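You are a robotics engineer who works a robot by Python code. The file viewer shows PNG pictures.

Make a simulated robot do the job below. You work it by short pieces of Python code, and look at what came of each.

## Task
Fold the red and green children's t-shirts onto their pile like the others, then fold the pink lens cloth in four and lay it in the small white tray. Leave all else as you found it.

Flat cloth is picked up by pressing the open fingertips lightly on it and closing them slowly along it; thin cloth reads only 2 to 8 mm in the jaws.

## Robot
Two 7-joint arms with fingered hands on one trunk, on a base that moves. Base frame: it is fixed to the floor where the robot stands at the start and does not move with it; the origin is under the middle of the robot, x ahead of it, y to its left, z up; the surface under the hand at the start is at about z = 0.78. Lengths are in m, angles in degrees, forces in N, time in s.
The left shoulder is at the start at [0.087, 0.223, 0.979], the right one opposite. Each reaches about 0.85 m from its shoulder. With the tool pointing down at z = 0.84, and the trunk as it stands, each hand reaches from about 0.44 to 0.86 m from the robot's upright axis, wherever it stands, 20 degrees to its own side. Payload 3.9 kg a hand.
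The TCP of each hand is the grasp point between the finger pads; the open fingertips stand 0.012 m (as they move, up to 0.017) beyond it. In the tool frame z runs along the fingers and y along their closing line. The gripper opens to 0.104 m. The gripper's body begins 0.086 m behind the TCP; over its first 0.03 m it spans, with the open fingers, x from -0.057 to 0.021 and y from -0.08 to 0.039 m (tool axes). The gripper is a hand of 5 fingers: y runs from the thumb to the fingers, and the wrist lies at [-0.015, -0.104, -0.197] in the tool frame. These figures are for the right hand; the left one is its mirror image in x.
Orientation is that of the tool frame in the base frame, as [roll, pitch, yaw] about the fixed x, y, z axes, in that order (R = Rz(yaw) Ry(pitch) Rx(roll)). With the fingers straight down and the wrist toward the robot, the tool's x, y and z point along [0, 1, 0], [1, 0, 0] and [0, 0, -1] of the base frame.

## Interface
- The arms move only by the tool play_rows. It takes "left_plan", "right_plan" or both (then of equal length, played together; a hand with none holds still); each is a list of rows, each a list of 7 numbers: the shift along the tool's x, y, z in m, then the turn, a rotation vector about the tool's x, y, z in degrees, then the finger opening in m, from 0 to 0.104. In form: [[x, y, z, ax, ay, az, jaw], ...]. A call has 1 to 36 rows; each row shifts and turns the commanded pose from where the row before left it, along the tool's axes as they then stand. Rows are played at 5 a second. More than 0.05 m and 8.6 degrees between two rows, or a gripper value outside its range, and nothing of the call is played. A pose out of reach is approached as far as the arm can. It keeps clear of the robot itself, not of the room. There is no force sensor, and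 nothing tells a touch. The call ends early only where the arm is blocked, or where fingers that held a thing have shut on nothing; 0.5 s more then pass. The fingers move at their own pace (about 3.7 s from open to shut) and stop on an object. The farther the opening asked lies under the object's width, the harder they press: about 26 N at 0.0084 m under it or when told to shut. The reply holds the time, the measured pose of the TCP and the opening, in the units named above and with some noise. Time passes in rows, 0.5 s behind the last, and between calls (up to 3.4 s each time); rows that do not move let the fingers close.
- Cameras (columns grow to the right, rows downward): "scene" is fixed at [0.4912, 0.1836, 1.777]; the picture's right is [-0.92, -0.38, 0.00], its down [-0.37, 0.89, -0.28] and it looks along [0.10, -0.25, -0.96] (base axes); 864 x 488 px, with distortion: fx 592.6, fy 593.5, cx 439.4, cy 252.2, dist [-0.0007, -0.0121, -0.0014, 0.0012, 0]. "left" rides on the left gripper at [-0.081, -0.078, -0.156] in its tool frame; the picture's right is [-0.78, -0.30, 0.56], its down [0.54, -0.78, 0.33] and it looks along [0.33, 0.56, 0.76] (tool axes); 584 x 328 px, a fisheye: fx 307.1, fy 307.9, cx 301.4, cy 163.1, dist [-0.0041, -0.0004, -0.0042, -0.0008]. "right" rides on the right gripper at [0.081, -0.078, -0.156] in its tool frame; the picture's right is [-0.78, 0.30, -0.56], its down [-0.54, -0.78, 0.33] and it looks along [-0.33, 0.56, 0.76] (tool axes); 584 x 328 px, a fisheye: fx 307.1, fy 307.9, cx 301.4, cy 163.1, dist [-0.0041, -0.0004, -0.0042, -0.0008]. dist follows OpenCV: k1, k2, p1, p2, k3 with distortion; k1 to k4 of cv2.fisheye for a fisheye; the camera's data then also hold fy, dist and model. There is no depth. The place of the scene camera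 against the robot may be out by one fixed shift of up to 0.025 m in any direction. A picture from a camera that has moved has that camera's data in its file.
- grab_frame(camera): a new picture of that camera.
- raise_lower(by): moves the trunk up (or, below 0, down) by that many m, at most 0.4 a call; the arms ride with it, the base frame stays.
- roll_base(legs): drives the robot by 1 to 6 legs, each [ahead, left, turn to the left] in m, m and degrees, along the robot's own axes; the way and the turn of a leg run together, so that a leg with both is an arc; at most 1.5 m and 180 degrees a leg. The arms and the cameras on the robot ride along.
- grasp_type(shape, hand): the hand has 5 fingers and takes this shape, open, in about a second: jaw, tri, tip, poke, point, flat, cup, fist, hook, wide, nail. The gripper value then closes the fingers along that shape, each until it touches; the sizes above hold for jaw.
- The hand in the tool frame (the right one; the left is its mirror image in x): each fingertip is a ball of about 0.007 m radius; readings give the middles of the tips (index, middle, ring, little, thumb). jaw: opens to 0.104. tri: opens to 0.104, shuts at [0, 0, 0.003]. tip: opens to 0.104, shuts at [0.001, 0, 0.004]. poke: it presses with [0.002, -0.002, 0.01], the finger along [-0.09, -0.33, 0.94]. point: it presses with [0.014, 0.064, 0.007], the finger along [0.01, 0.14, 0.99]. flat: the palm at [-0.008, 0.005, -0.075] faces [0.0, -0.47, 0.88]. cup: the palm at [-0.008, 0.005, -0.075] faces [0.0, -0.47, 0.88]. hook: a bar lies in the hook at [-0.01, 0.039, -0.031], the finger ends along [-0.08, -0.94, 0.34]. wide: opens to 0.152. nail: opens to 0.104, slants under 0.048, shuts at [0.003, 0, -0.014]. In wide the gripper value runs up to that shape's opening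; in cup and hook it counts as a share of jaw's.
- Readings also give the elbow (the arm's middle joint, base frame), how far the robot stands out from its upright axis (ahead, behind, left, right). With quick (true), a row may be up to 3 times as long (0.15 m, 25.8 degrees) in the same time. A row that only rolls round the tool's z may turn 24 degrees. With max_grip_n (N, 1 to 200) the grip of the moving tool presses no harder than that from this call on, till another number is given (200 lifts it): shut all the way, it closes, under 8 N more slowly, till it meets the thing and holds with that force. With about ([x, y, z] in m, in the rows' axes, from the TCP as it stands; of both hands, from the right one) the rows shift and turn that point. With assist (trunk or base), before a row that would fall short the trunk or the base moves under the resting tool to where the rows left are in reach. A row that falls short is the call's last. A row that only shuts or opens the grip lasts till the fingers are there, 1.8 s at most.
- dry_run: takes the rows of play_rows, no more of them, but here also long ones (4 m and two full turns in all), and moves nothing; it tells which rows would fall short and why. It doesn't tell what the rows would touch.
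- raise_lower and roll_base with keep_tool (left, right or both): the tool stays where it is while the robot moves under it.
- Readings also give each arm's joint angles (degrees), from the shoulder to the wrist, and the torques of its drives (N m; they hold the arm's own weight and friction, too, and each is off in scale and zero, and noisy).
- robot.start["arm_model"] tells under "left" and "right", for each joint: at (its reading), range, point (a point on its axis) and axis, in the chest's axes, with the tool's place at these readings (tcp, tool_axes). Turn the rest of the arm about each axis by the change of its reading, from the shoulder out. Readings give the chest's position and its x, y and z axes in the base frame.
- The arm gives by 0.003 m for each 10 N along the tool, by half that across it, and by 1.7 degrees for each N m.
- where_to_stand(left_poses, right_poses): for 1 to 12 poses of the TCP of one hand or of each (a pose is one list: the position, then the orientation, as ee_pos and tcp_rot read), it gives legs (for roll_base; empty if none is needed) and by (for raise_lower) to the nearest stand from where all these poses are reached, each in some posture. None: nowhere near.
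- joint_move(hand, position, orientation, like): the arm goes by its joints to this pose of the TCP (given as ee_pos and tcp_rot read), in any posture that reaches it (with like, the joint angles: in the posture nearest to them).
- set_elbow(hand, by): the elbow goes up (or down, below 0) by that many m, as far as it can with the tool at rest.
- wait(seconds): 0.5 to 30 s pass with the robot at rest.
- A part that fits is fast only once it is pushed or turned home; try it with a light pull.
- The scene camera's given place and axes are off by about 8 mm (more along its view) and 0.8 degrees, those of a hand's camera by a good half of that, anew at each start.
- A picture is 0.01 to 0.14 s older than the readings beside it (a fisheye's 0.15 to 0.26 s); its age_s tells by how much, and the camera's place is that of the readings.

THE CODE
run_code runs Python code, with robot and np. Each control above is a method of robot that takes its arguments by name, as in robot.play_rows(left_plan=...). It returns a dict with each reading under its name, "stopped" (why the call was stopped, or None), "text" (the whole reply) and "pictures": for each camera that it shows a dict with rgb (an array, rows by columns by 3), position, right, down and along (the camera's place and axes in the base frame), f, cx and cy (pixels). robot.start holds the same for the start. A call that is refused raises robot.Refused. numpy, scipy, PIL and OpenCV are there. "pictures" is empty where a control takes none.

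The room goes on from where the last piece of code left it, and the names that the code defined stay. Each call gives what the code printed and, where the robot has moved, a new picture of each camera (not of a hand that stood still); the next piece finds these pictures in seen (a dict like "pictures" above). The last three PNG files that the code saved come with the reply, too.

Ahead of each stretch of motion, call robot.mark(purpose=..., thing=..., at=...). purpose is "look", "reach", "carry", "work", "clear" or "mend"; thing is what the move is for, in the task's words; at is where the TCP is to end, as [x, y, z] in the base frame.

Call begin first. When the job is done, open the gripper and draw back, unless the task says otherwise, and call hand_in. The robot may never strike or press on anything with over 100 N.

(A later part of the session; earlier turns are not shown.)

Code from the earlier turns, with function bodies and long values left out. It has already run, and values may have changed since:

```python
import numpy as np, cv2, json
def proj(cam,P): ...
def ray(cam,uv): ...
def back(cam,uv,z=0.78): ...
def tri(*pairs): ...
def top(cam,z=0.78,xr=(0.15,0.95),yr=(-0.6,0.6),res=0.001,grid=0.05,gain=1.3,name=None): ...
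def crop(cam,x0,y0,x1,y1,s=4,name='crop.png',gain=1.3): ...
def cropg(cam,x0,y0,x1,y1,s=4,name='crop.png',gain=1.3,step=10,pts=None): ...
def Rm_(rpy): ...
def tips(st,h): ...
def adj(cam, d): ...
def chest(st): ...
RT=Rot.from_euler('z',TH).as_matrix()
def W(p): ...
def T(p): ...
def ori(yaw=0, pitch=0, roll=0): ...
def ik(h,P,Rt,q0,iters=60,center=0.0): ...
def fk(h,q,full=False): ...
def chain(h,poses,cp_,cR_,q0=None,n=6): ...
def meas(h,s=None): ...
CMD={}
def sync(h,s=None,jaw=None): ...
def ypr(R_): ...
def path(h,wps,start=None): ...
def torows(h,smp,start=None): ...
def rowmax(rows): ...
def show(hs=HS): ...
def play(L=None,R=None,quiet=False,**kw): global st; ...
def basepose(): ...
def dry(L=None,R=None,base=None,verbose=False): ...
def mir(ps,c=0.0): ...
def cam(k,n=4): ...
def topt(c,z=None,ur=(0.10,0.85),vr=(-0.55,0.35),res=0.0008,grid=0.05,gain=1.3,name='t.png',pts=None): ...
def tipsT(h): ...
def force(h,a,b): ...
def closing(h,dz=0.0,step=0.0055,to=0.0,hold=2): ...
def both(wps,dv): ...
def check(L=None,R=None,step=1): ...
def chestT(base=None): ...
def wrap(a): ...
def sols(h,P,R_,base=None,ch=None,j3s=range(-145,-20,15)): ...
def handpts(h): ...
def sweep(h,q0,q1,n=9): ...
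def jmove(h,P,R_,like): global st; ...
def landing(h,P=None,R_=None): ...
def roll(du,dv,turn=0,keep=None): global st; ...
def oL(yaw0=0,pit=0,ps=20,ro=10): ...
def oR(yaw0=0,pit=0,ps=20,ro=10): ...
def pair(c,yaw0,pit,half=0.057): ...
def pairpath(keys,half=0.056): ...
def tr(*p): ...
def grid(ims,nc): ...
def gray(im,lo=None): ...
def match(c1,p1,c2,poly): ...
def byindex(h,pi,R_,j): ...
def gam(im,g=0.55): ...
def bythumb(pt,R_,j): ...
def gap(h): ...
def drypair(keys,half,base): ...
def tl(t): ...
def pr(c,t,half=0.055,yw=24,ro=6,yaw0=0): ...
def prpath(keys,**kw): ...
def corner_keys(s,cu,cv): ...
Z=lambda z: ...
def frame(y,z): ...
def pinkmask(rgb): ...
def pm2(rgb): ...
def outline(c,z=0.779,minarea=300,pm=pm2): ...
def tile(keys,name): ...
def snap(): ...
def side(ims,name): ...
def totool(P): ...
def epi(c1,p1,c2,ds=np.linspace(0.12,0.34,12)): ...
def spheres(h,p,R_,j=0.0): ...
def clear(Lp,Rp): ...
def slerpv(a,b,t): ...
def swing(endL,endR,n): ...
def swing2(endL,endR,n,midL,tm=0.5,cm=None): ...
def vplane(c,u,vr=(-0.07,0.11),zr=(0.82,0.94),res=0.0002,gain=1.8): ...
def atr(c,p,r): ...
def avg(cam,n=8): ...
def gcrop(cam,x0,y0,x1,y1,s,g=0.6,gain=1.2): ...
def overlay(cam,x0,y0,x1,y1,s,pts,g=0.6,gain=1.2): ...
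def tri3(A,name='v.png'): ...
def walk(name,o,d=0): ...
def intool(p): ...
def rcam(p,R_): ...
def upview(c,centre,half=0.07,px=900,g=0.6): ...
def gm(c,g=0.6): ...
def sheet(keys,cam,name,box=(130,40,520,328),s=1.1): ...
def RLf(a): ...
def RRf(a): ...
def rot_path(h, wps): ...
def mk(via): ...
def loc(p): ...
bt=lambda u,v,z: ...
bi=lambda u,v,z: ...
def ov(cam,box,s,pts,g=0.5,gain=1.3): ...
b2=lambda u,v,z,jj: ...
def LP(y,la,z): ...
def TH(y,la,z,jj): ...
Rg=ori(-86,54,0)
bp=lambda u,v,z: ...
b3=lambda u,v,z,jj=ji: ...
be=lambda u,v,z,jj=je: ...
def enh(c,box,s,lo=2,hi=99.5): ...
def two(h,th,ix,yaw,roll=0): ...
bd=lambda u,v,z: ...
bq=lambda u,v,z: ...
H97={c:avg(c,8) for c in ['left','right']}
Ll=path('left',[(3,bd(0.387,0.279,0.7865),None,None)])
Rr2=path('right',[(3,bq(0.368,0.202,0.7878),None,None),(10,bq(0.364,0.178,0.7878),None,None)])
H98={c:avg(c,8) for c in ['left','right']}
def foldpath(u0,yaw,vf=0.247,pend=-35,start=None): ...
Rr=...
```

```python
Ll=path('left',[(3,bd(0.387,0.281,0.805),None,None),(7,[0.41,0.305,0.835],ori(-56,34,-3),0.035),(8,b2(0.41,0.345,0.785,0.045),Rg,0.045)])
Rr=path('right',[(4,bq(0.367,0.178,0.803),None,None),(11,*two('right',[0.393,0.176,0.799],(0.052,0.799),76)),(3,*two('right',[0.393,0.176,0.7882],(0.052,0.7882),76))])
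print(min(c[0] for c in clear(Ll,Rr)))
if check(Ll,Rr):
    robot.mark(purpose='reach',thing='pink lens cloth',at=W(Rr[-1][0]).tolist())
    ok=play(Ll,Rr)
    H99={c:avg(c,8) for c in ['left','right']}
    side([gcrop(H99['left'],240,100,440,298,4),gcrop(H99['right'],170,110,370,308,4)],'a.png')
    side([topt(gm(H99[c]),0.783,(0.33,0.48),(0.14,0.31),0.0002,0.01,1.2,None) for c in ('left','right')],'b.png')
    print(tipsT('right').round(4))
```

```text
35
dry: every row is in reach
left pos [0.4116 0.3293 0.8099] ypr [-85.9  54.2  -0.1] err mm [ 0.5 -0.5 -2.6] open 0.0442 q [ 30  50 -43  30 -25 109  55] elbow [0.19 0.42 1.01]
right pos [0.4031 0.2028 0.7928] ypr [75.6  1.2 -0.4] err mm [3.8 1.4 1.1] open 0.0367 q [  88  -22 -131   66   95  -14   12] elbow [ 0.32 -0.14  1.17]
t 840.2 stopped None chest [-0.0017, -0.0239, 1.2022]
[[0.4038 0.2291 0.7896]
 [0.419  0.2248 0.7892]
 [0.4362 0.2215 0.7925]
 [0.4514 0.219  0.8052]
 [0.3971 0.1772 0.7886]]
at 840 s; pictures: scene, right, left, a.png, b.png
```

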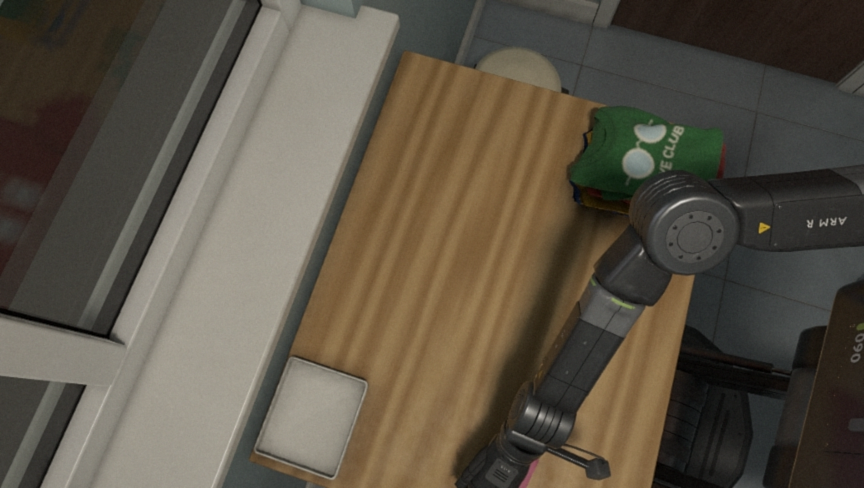

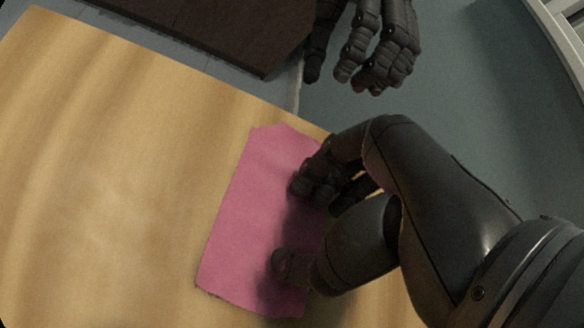

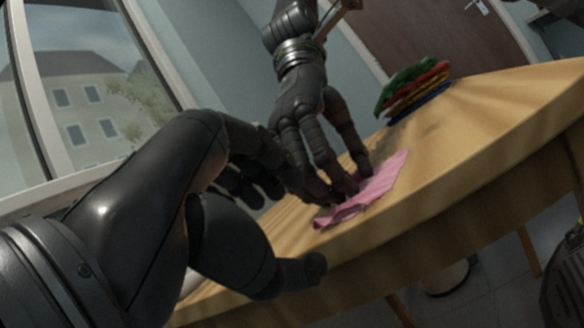

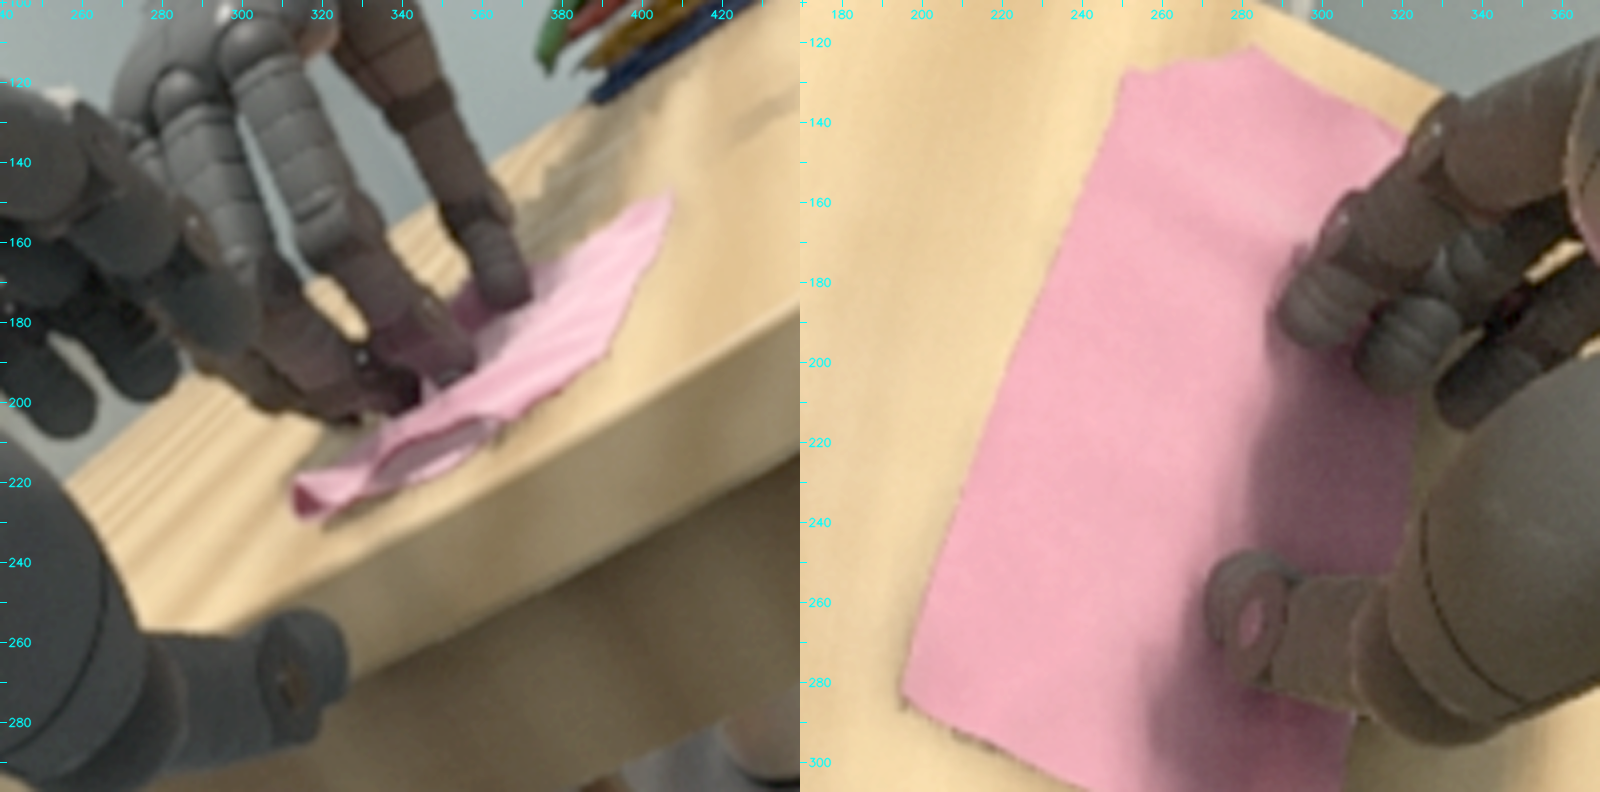

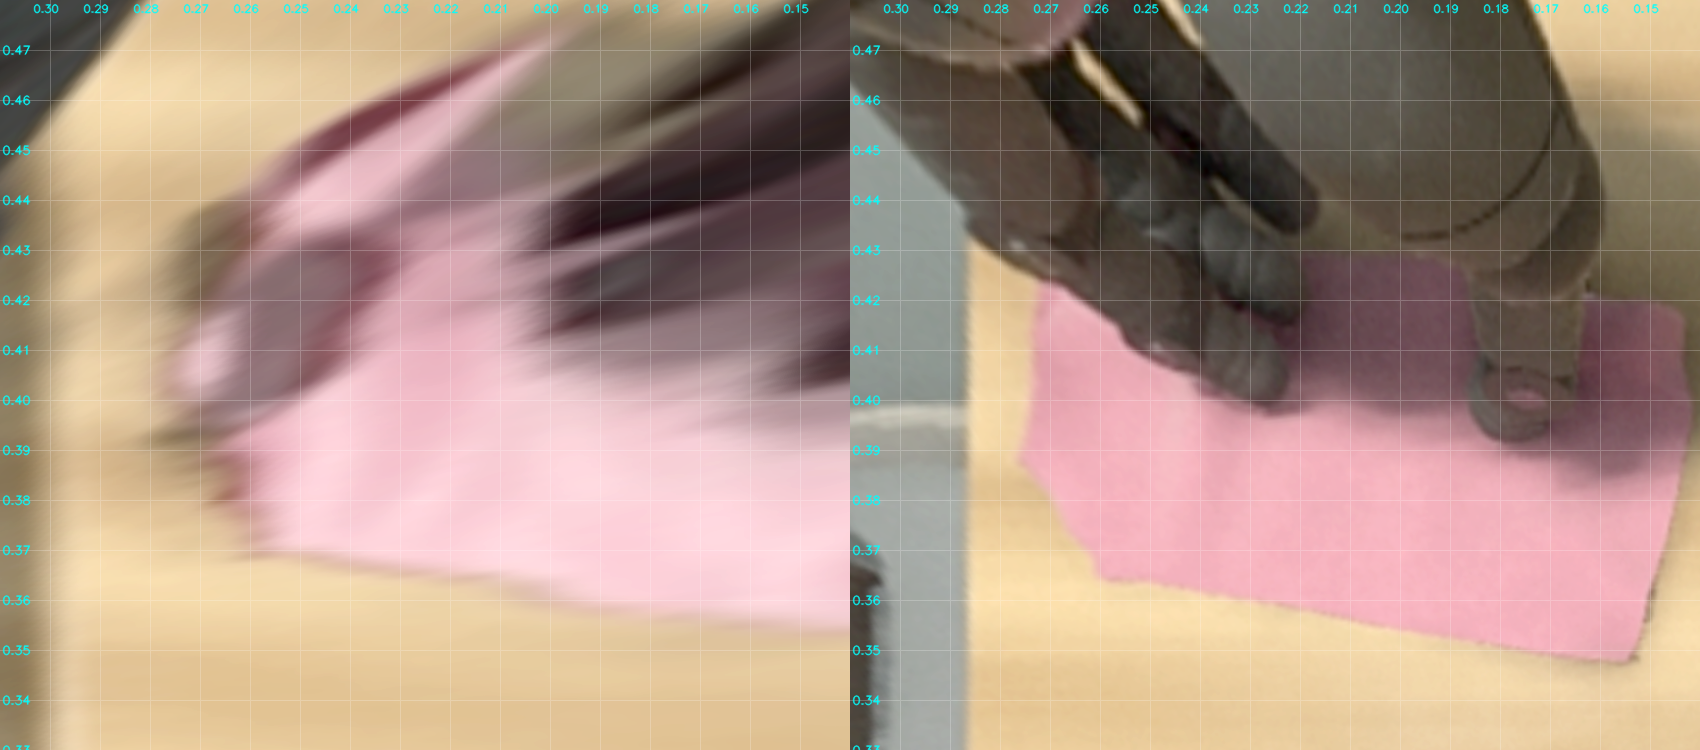

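```python
p0,R0,j0=CMD['right']; print(p0,ypr(R0),j0)
pit=ypr(R0)[1]
Rr=path('right',[(14,[0.424,0.2435,p0[2]],ori(88,pit,0),None)])
for vv,zz in ((0.345,0.765),(0.355,0.765),(0.36,0.775)):
    Ll=path('left',[(8,b2(0.412,vv,zz,0.045),None,None)])
    print(vv,zz,clear(Ll,Rr)[-1]); check(Ll,Rr)
L0=Ll+path('left',[(4,b2(0.414,0.3065,0.7675,0.04),None,0.04),(3,b2(0.414,0.3025,0.789,0.008),None,0.008)],start=Ll[-1])
check(L0+foldpath(0.414,-86,start=L0[-1]),None)
```

```text
[0.39933532 0.20140957 0.79170425] [76.   1.1  0. ] 0.0375
0.345 0.765 (11, 87)
dry: right hand would fall short: row 12 (row 12: the arm would meet the robot's body; short by 0.003 m and 1.0 degrees; the last pose is in reach with the trunk moved by -0.1 m; with assist the robot looks for a place from which the rows are in reach)
0.355 0.765 (19, 97)
dry: left hand would fall short: row 7 (row 7: joint 6 at its end (1 is at the shoulder); short by 0.004 m and 0.0 degrees; the last pose is in reach with the trunk moved by -0.1 m; with assist the robot looks for a place from which the rows are in reach) || right hand would fall short: row 12 (row 12: the arm would meet the robot's body; short by 0.003 m and 1.0 degrees; the last pose is in reach with the trunk moved by -0.1 m; with assist the robot looks for a place from which the rows are in reach)
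0.36 0.775 (19, 102)
dry: left hand would fall short: row 7 (row 7: joint 6 at its end (1 is at the shoulder); short by 0.004 m and 0.0 degrees; the last pose is in reach with the trunk moved by -0.1 m; with assist the robot looks for a place from which the rows are in reach) || right hand would fall short: row 12 (row 12: the arm would meet the robot's body; short by 0.003 m and 1.0 degrees; the last pose is in reach with the trunk moved by -0.1 m; with assist the robot looks for a place from which the rows are in reach)
dry: left hand would fall short: row 7, 36 (row 7: joint 6 at its end (1 is at the shoulder); short by 0.005 m and 0.0 degrees; the last pose is in reach with the trunk moved by -0.15 m; with assist the robot looks for a place from which the rows are in reach)
at 840 s; pictures: scene
```

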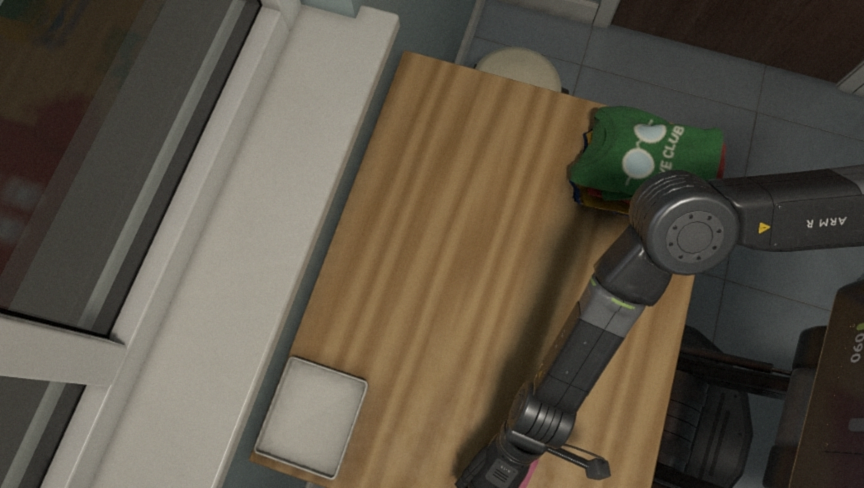

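```python
def full(L=None,R=None):
    kw={}
    for h,s in (('left',L),('right',R)):
        if s:
            idx=np.unique(np.round(np.linspace(0,len(s)-1,min(len(s),36))).astype(int)); kw[h+'_plan']=torows(h,[s[i] for i in idx])
    if len(kw)==2:
        n=max(len(v) for v in kw.values())
        for k in kw: kw[k]=kw[k]+[[0,0,0,0,0,0,kw[k][-1][6]]]*(n-len(kw[k]))
    r=robot.dry_run(**kw); print([l for l in r['text'].split('\n') if 'short' in l or 'in reach' in l])
Ll=path('left',[(8,b2(0.412,0.335,0.765,0.045),None,None)])
L0=Ll+path('left',[(2,b2(0.414,0.3065,0.7675,0.04),None,0.04),(2,b2(0.414,0.3025,0.789,0.008),None,0.008)],start=Ll[-1])
for pend in (-35,-28,-20):
    print(pend); full(L0+foldpath(0.414,-86,pend=pend,start=L0[-1]))
print([ (j['range']) for j in robot.start['arm_model']['left']['joints']] if 'joints' in robot.start['arm_model']['left'] else robot.start['arm_model']['left'])
```

```text
-35
['left hand would fall short: row 36 (row 36: the arm would meet the other arm; short by 0.003 m and 0.0 degrees; the last pose is in reach with the trunk moved by -0.15 m; with assist the robot looks for a place from which the rows are in reach)']
-28
['every row is in reach']
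-20
['every row is in reach']
{'at': [131.82, 49.65, -77.25, 119.98, 86.12, -97.34, 69.29], 'range': [[-66.0, 170.0], [-23.0, 147.0], [-147.0, 147.0], [2.0, 144.0], [-164.0, 164.0], [-115.0, 115.0], [-172.0, 172.0]], 'point': [[0.0376, 0.1539, 0.0001], [0.0376, 0.2234, 0.0001], [0.0849, 0.2983, 0.0426], [0.2034, 0.4604, 0.155], [0.2265, 0.3775, 0.2037], [0.2492, 0.1868, 0.277], [0.293, 0.1868, 0.2437]], 'axis': [[-0.0001, -1.0, 0.0003], [-0.6685, 0.0003, 0.7437], [-0.4816, -0.7621, -0.4326], [0.7771, -0.1432, -0.6129], [-0.1102, 0.9277, -0.3566], [-0.5657, -0.3536, -0.745], [-0.7964, 0.0001, 0.6047]], 'slides': [False, False, False, False, False, False, False], 'tcp': [0.4034, 0.1717, 0.1156], 'tool_axes': [[0.0001, 1.0, 0.0], [0.9623, -0.0001, 0.2721], [0.2721, 0.0, -0.9623]], 'A': array([[-9.99999950e-05, -9.99999950e-01,  2.99999985e-04],
       [-6.68506007e-01,  3.00002696e-04,  7.43706682e-01],
       [-4.81629445e-01, -7.62146595e-01, -4.32626449e-01],
       [ 7.77085601e-01, -1.43197347e-01, -6.12888643e-01],
       [-1.10203588e-01,  9.27730203e-01, -3.56611610e-01],
       [-5.65678943e-01, -3.53586838e-01, -7.44972269e-01],
       [-7.96433825e-01,  1.00004247e-04,  6.04725683e-01]]), 'P': array([[3.760e-02, 1.539e-01, 1.000e-04],
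       [3.760e-02, 2.234e-01, 1.000e-04],
       [8.490e-02, 2.983e-01, 4.260e-02],
       [2.034e-01, 4.604e-01, 1.550e-01],
       [2.265e-01, 3.775e-01, 2.037e-01],
       [2.492e-01, 1.868e-01, 2.770e-01],
       [2.930e-01, 1.868e-01, 2.437e-01]]), 'K': [array([[ 0.00000000e+00, -2.99999985e-04, -9.99999950e-01],
       [ 2.99999985e-04,  0.00000000e+00,  9.99999950e-05],
       [ 9.99999950e-01, -9.99999950e-05,  0.00000000e+00]]), array([[ 0.00000000e+00, -7.43706682e-01,  3.00002696e-04],
       [ 7.43706682e-01,  0.00000000e+00,  6.68506007e-01],
       [-3.00002696e-04, -6.68506007e-01,  0.00000000e+00]]), array([[ 0.        ,  0.43262645, -0.7621466 ],
       [-0.43262645,  0.        ,  0.48162945],
       [ 0.7621466 , -0.48162945,  0.        ]]), array([[ 0.        ,  0.61288864, -0.14319735],
       [-0.61288864,  0.        , -0.7770856 ],
       [ 0.14319735,  0.7770856 ,  0.        ]]), array([[ 0.        ,  0.35661161,  0.9277302 ],
       [-0.35661161,  0.        ,  0.11020359],
       [-0.9277302 , -0.11020359,  0.        ]]), array([[ 0.        ,  0.74497227, -0.35358684],
       [-0.74497227,  0.        ,  0.56567894],
       [ 0.35358684, -0.56567894,  0.        ]]), array([[ 0.00000000e+00, -6.04725683e-01,  1.00004247e-04],
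       [ 6.04725683e-01,  0.00000000e+00,  7.96433825e-01],
       [-1.00004247e-04, -7.96433825e-01,  0.00000000e+00]])]}
at 840 s; pictures: scene
```

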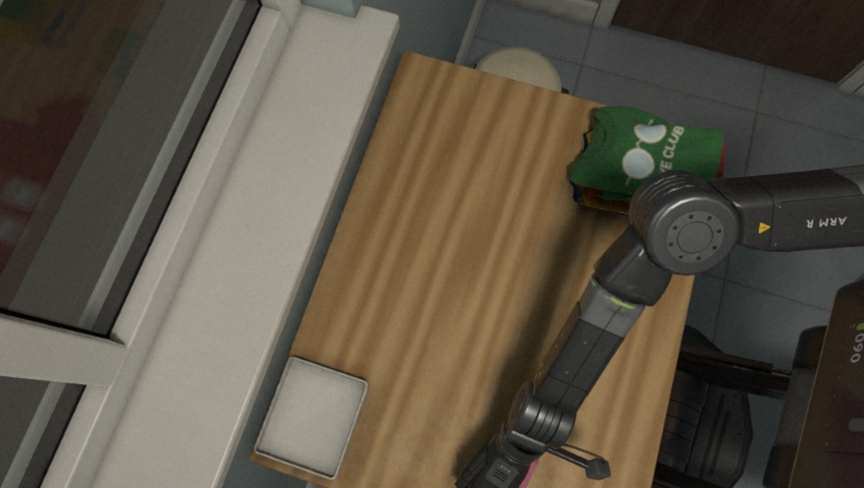

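```python
Ra=ori(88,pit,0); pa=np.array([0.4235,0.2335,p0[2]]); th=pa+Ra@np.array([0,-(j0/2+0.0075),0.003]); print(th)
Rq=ori(88,30,0); jq=0.02
Rr=path('right',[(12,pa,Ra,None),(7,bq(th[0],th[1]+0.006,0.7885),Rq,jq)])
Ll=path('left',[(10,b2(0.412,0.343,0.766,0.045),None,None),(9,b2(0.412,0.335,0.765,0.045),None,None)])
for q in Rr: print((q[0]+q[1]@np.array([0,-(q[2]/2+0.0075),0.003])).round(4),end=' ')
print(clear(Ll,Rr))
if check(Ll,Rr):
    robot.mark(purpose='work',thing='pink lens cloth',at=W(Rr[-1][0]).tolist())
    ok=play(Ll,Rr)
    H100={c:avg(c,8) for c in ['left','right']}
    side([gcrop(H100['left'],240,100,440,298,4),gcrop(H100['right'],150,100,350,298,4)],'a.png')
    side([topt(gm(H100[c]),0.783,(0.33,0.48),(0.16,0.33),0.0002,0.01,1.2,None) for c in ('right',)],'b.png')
    print(tipsT('right').round(4))
```

```text
[0.42258607 0.20732838 0.78820087]
[0.3944 0.1771 0.7882] [0.3964 0.1791 0.7882] [0.3988 0.1816 0.7882] [0.4016 0.1847 0.7882] [0.4046 0.188  0.7882] [0.4078 0.1915 0.7882] [0.4109 0.195  0.7882] [0.414  0.1984 0.7882] [0.4168 0.2015 0.7882] [0.4192 0.2041 0.7882] [0.4212 0.2061 0.7882] [0.4226 0.2073 0.7882] [0.4226 0.2084 0.7871] [0.4226 0.2091 0.7867] [0.4226 0.2097 0.7868] [0.4226 0.2103 0.7873] [0.4226 0.211  0.7878] [0.4226 0.212  0.7883] [0.4226 0.2133 0.7885] [(40, 129), (38, 127), (36, 123), (33, 120), (30, 116), (27, 112), (25, 108), (23, 104), (21, 101), (19, 98), (18, 95), (16, 93), (19, 93), (22, 93), (25, 93), (29, 93), (33, 93), (37, 94), (41, 94)]
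dry: every row is in reach
left pos [0.4135 0.3197 0.7908] ypr [-85.8  54.2  -0.1] err mm [ 0.5 -0.2 -1.7] open 0.0442 q [ 32  46 -45  24 -26 110  52] elbow [0.21 0.4  1.  ]
right pos [0.4251 0.2267 0.7998] ypr [86.5 30.1 -0.1] err mm [ 2.  -0.3 -0. ] open 0.019 q [ 49  -8 -79  56 108 -29 -70] elbow [ 0.26 -0.21  0.99]
t 844.6 stopped None chest [-0.0014, -0.0242, 1.201]
[[0.42   0.2434 0.8055]
 [0.4369 0.2437 0.8052]
 [0.4535 0.2401 0.8086]
 [0.4685 0.2345 0.8201]
 [0.424  0.2148 0.7897]]
at 845 s; pictures: scene, right, left, a.png, b.png
```

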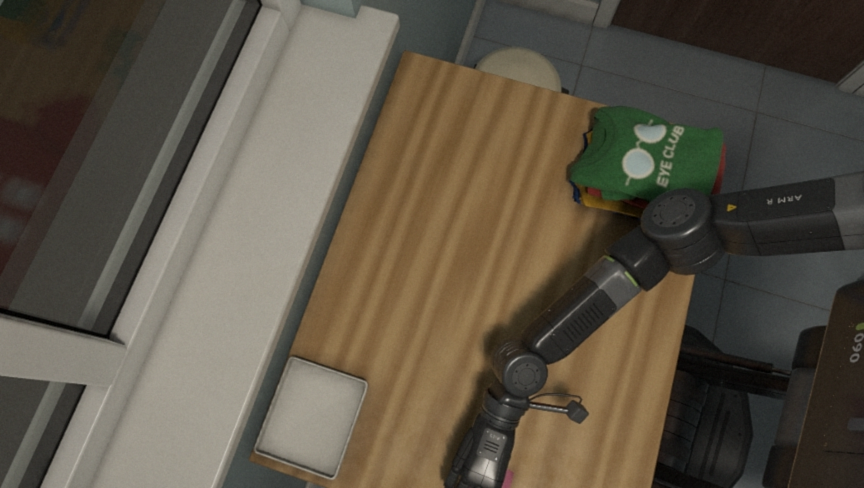

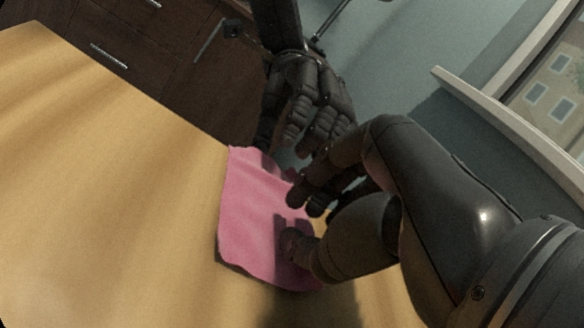

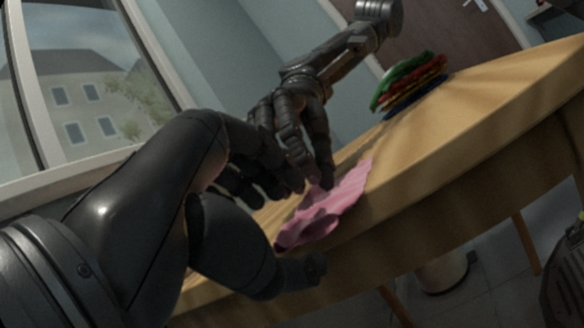

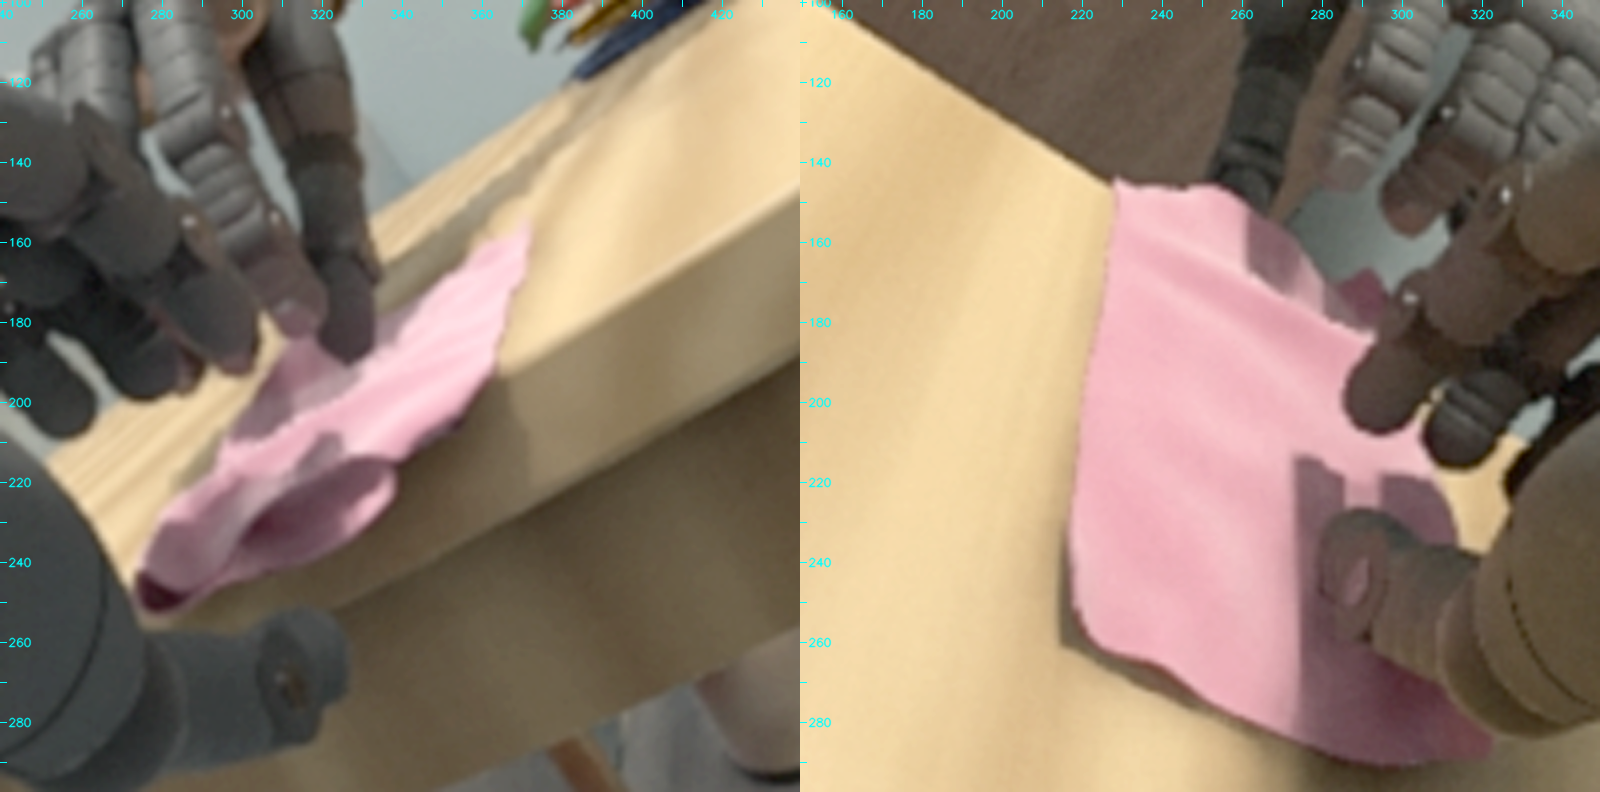

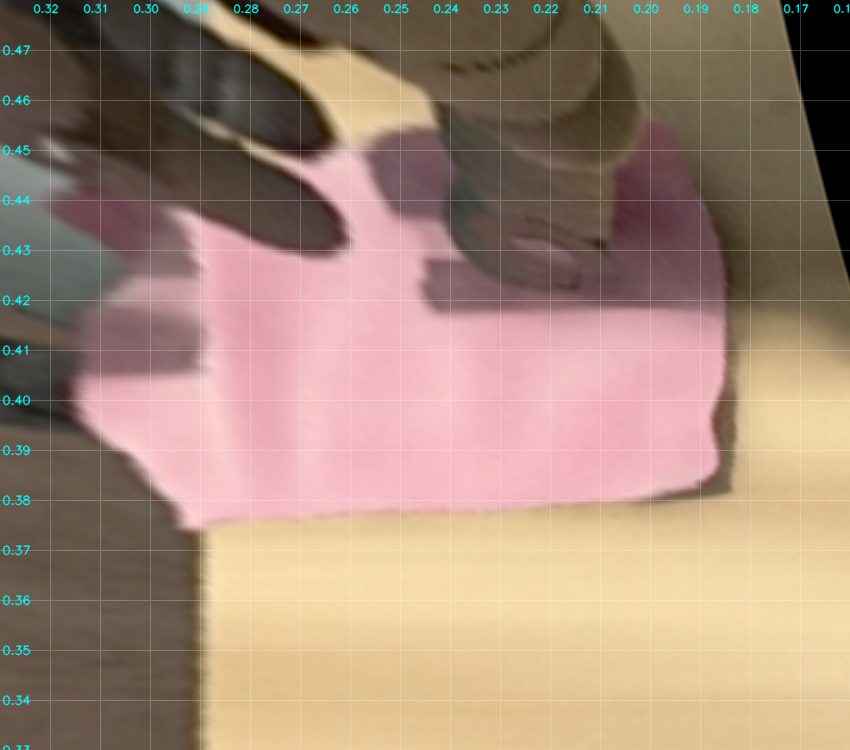

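```python
A=H100['left']
for p in ((305,242),(337,222),(280,251),(328,214)):
    o=T(A['position']); d=RT.T@np.ravel(ray(A,np.array([p],float))); print(p,(o+d*(0.313-o[1])/d[1]).round(4))
ug=0.419
Ll=path('left',[(4,b2(ug,0.3085,0.7655,0.04),None,0.04),(4,b2(ug,0.3052,0.779,0.028),None,0.028),(5,b2(ug,0.3025,0.788,0.008),None,0.008),(4,None,None,0.0)])
Rr=path('right',[(3,bq(th[0],th[1]+0.006,0.7868),None,None)])
print(clear(Ll,Rr)); check(Ll,Rr)
```

```text
(305, 242) [0.4255 0.313  0.7761]
(337, 222) [0.3979 0.313  0.7777]
(280, 251) [0.4467 0.313  0.7786]
(328, 214) [0.3999 0.313  0.7851]
[(37, 89), (30, 81), (22, 73), (18, 68), (19, 68), (20, 68), (21, 68), (21, 68), (23, 69), (25, 69), (27, 70), (28, 71), (30, 71), (30, 71), (31, 71), (31, 71), (32, 71)]
dry: every row is in reach
at 845 s; pictures: scene
```

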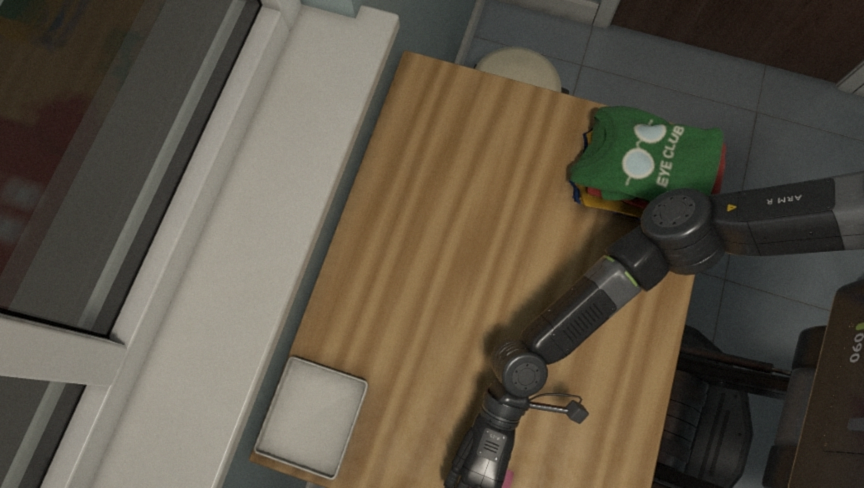

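```python
robot.mark(purpose='reach',thing='pink lens cloth',at=W(Ll[-1][0]).tolist())
ok=play(Ll,Rr,max_grip_n=12)
H101={c:avg(c,8) for c in ['left','right']}
side([gcrop(H101['left'],240,130,420,298,5),gcrop(H101['right'],200,110,340,298,5)],'a.png')
print(tipsT('left').round(4))
```

```text
left pos [0.4192 0.2979 0.7984] ypr [-85.9  54.1  -0.1] err mm [-0.1 -0.3 -2.2] open 0.0 q [ 28  48 -44  35 -24 103  55] elbow [0.19 0.42 1.01]
right pos [0.4251 0.2274 0.8018] ypr [86.6 30.2 -0.2] err mm [2.1 0.4 3.7] open 0.0202 q [ 50  -8 -81  56 111 -28 -71] elbow [ 0.27 -0.21  0.99]
t 851.0 stopped None chest [-0.0022, -0.0246, 1.2015]
[[0.411  0.2905 0.7999]
 [0.4302 0.2933 0.7972]
 [0.4479 0.2996 0.7983]
 [0.461  0.3105 0.806 ]
 [0.4186 0.2975 0.7909]]
at 851 s; pictures: scene, left, a.png
```

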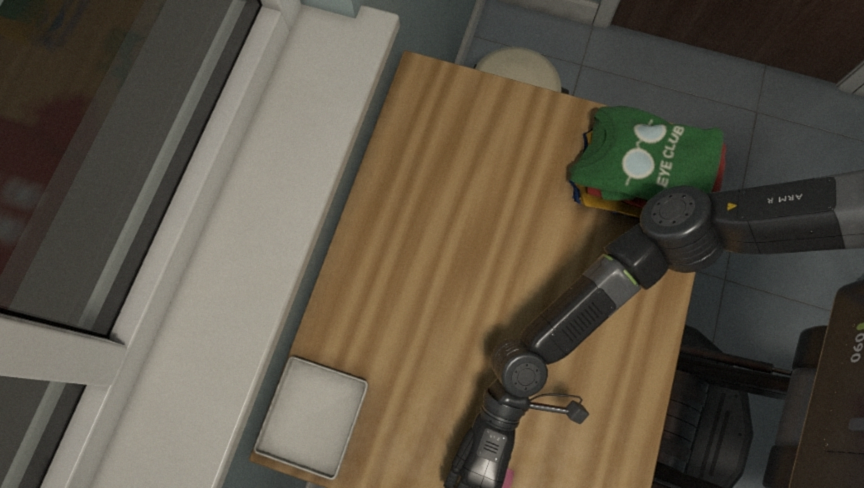

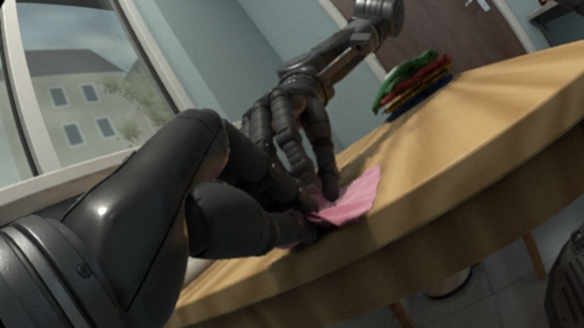

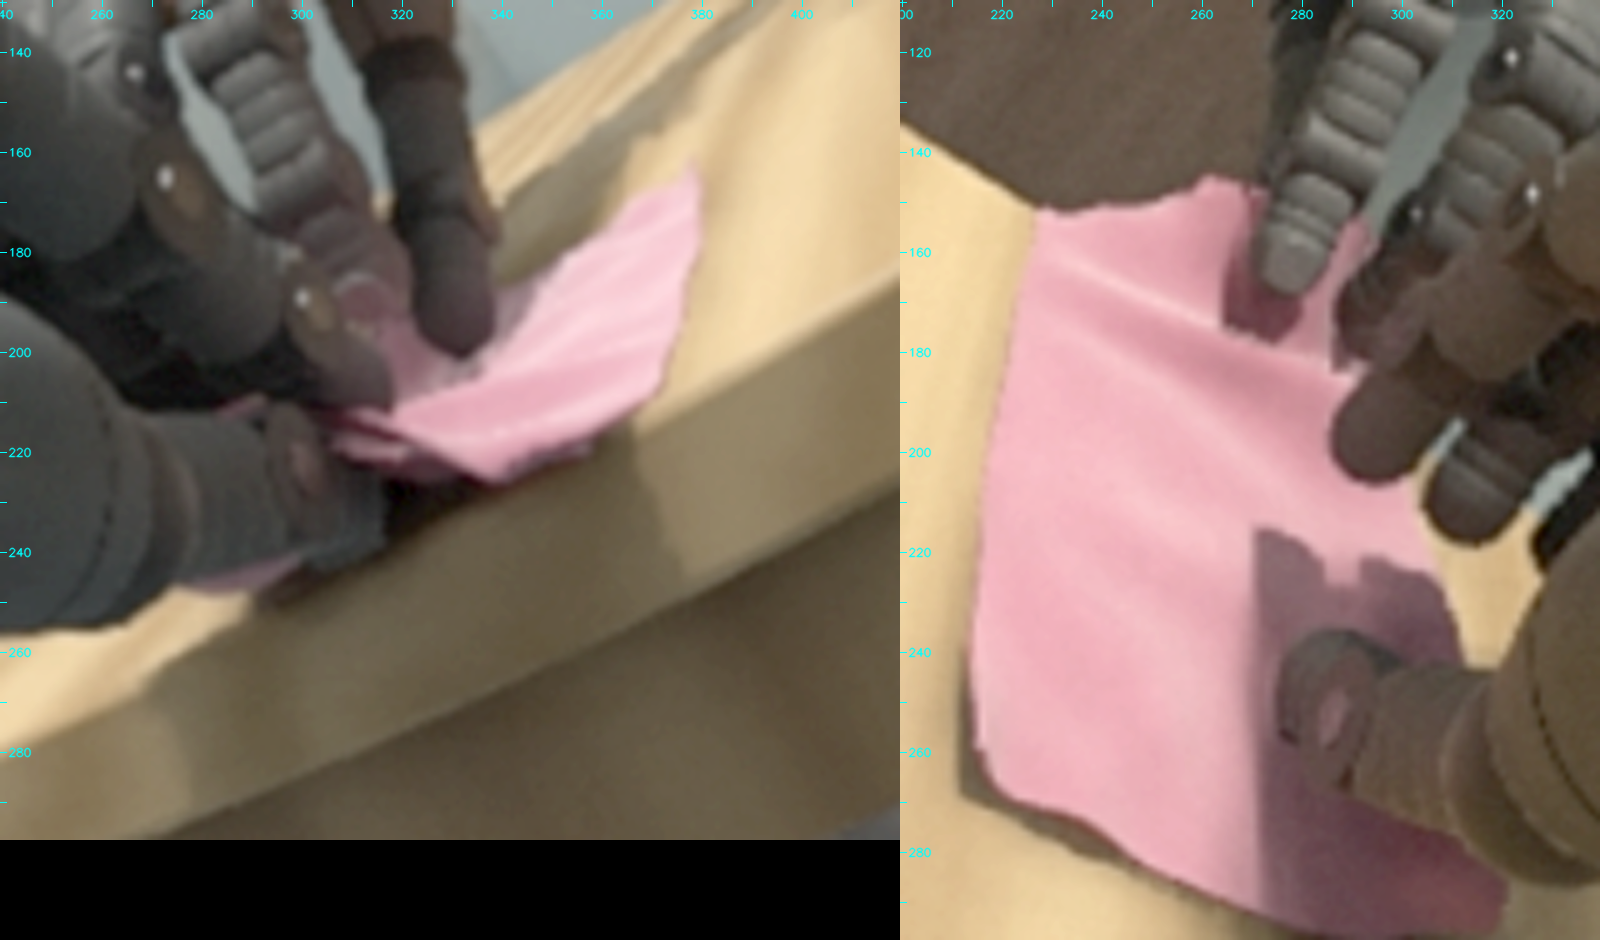

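```python
YF=-87; hd=np.array([np.cos(np.radians(YF)),np.sin(np.radians(YF)),0]); F=np.array([0.4215,0.249,0.784])
arc=lambda th_,r: F-hd*r*np.cos(np.radians(th_))+np.array([0,0,r*np.sin(np.radians(th_))])
Ll=path('left',[(4,arc(36,0.053),ori(YF,49,0),0.0),(4,arc(56,0.052),ori(YF,36,0),0.0)])
print(clear(Ll,[CMD['right']])); 
if check(Ll,None):
    robot.mark(purpose='work',thing='pink lens cloth',at=W(Ll[-1][0]).tolist())
    if min(c[0] for c in clear(Ll,[CMD['right']]))>=5:
        ok=play(Ll,None)
        H102={c:avg(c,8) for c in ['left','right']}
        side([gcrop(H102['left'],240,150,420,318,5),gcrop(H102['right'],200,110,340,298,5)],'a.png')
```

```text
[(31, 71), (30, 69), (28, 68), (24, 67), (20, 65), (15, 62), (11, 60), (7, 59)]
dry: every row is in reach
left pos [0.4199 0.2771 0.8242] ypr [-86.9  36.   -0.2] err mm [-0.  -1.  -2.9] open 0.0 q [ 26  64 -49  69 -28  77  66] elbow [0.16 0.47 1.07]
t 853.7 stopped None chest [-0.0022, -0.0246, 1.2015]
at 854 s; pictures: scene, left, a.png
```

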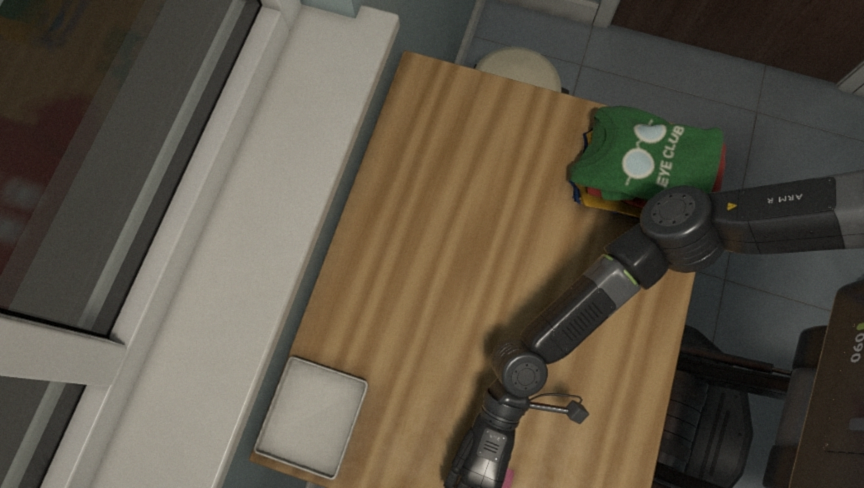

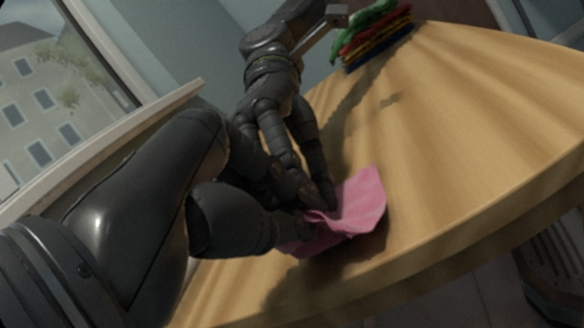

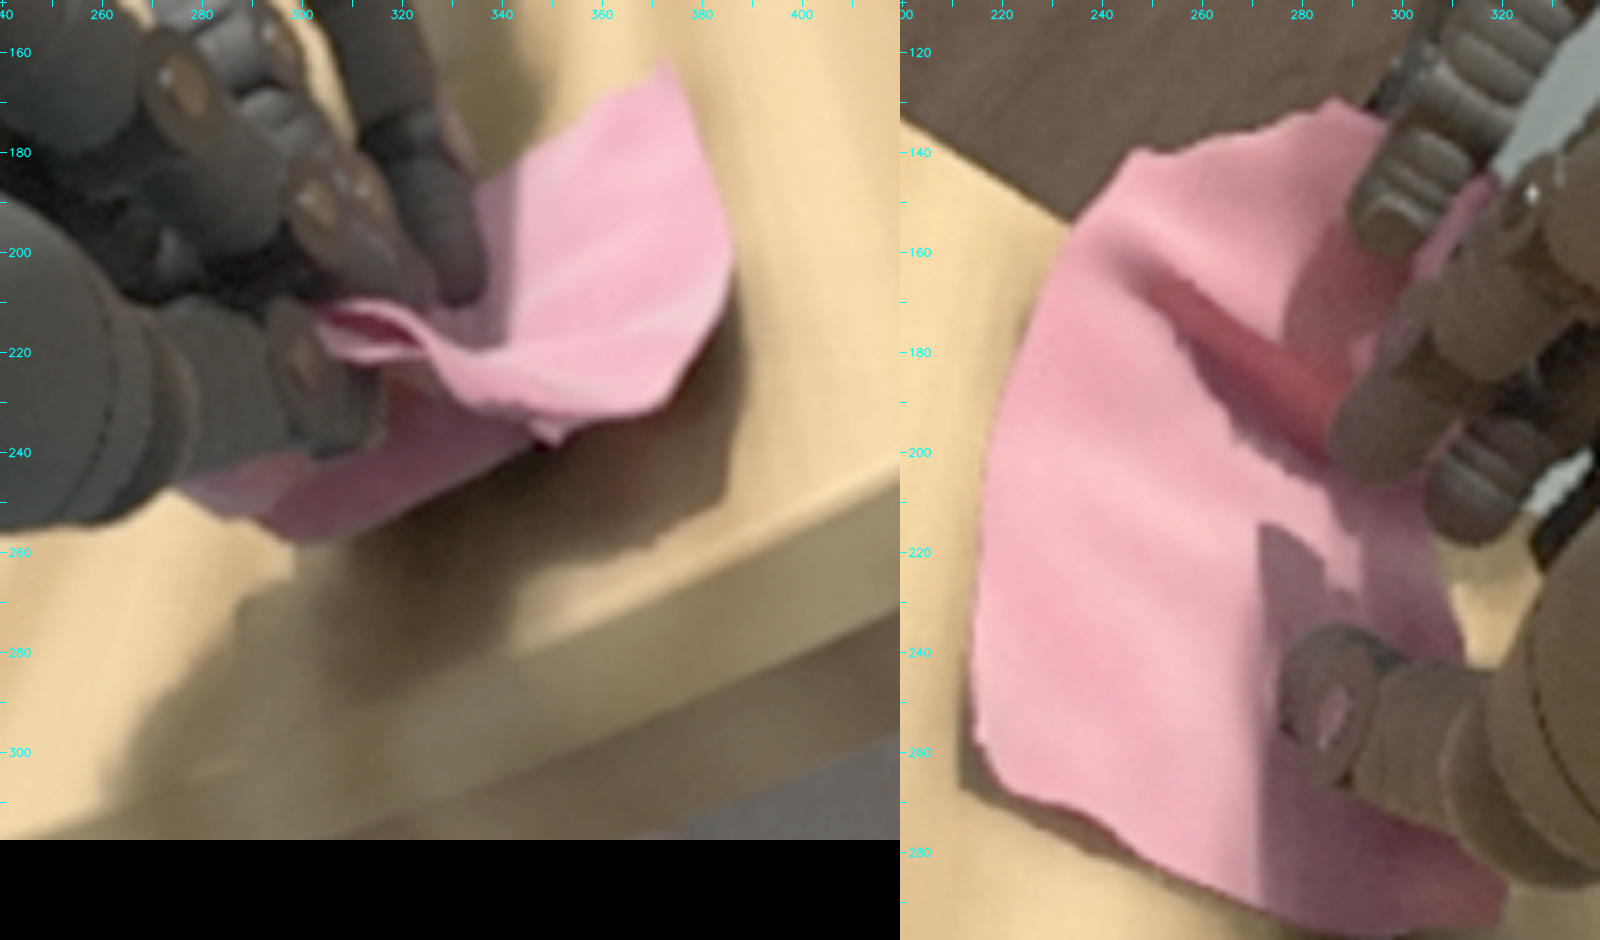

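```python
Rr=path('right',[(3,bq(0.423,0.205,0.801),None,None),(5,[0.435,0.13,0.825],ori(80,34,0),None),(8,[0.465,0.04,0.83],ori(52,38,0),None)])
Ll=path('left',[(3,arc(60,0.053),ori(YF,33,0),0.0),(6,arc(88,0.054),ori(YF,6,0),0.0),(7,arc(118,0.054),ori(YF,-22,0),0.0)])
print(clear(Ll,Rr))
if check(Ll,Rr):
    robot.mark(purpose='work',thing='pink lens cloth',at=W(Ll[-1][0]).tolist())
    ok=play(Ll,Rr)
    H103={c:avg(c,8) for c in ['left','right']}
    side([gcrop(H103['left'],240,130,440,328,4),gcrop(H103['right'],40,60,200,220,5)],'a.png')
    side([topt(gm(H103[c]),0.783,(0.33,0.48),(0.14,0.31),0.0002,0.01,1.2,None) for c in ('left','right')],'b.png')
```

```text
[(8, 58), (10, 58), (13, 60), (19, 68), (28, 82), (40, 98), (52, 114), (62, 127), (67, 136), (74, 146), (79, 156), (85, 165), (89, 173), (91, 180), (90, 185), (88, 188)]
dry: every row is in reach
left pos [0.4228 0.223  0.8293] ypr [-87.2 -22.    0. ] err mm [ 0.  -0.7 -2.4] open 0.0 q [  53   61  -68  106 -101   72  138] elbow [0.22 0.45 1.1 ]
right pos [0.4609 0.0387 0.8302] ypr [50.6 38.  -0.2] err mm [-4.1 -1.3  0.2] open 0.0192 q [  70   22 -117   97  133   33  -58] elbow [ 0.29 -0.38  1.08]
t 858.1 stopped None chest [-0.0011, -0.026, 1.2007]
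at 861 s; pictures: scene, right, left, a.png, b.png
```

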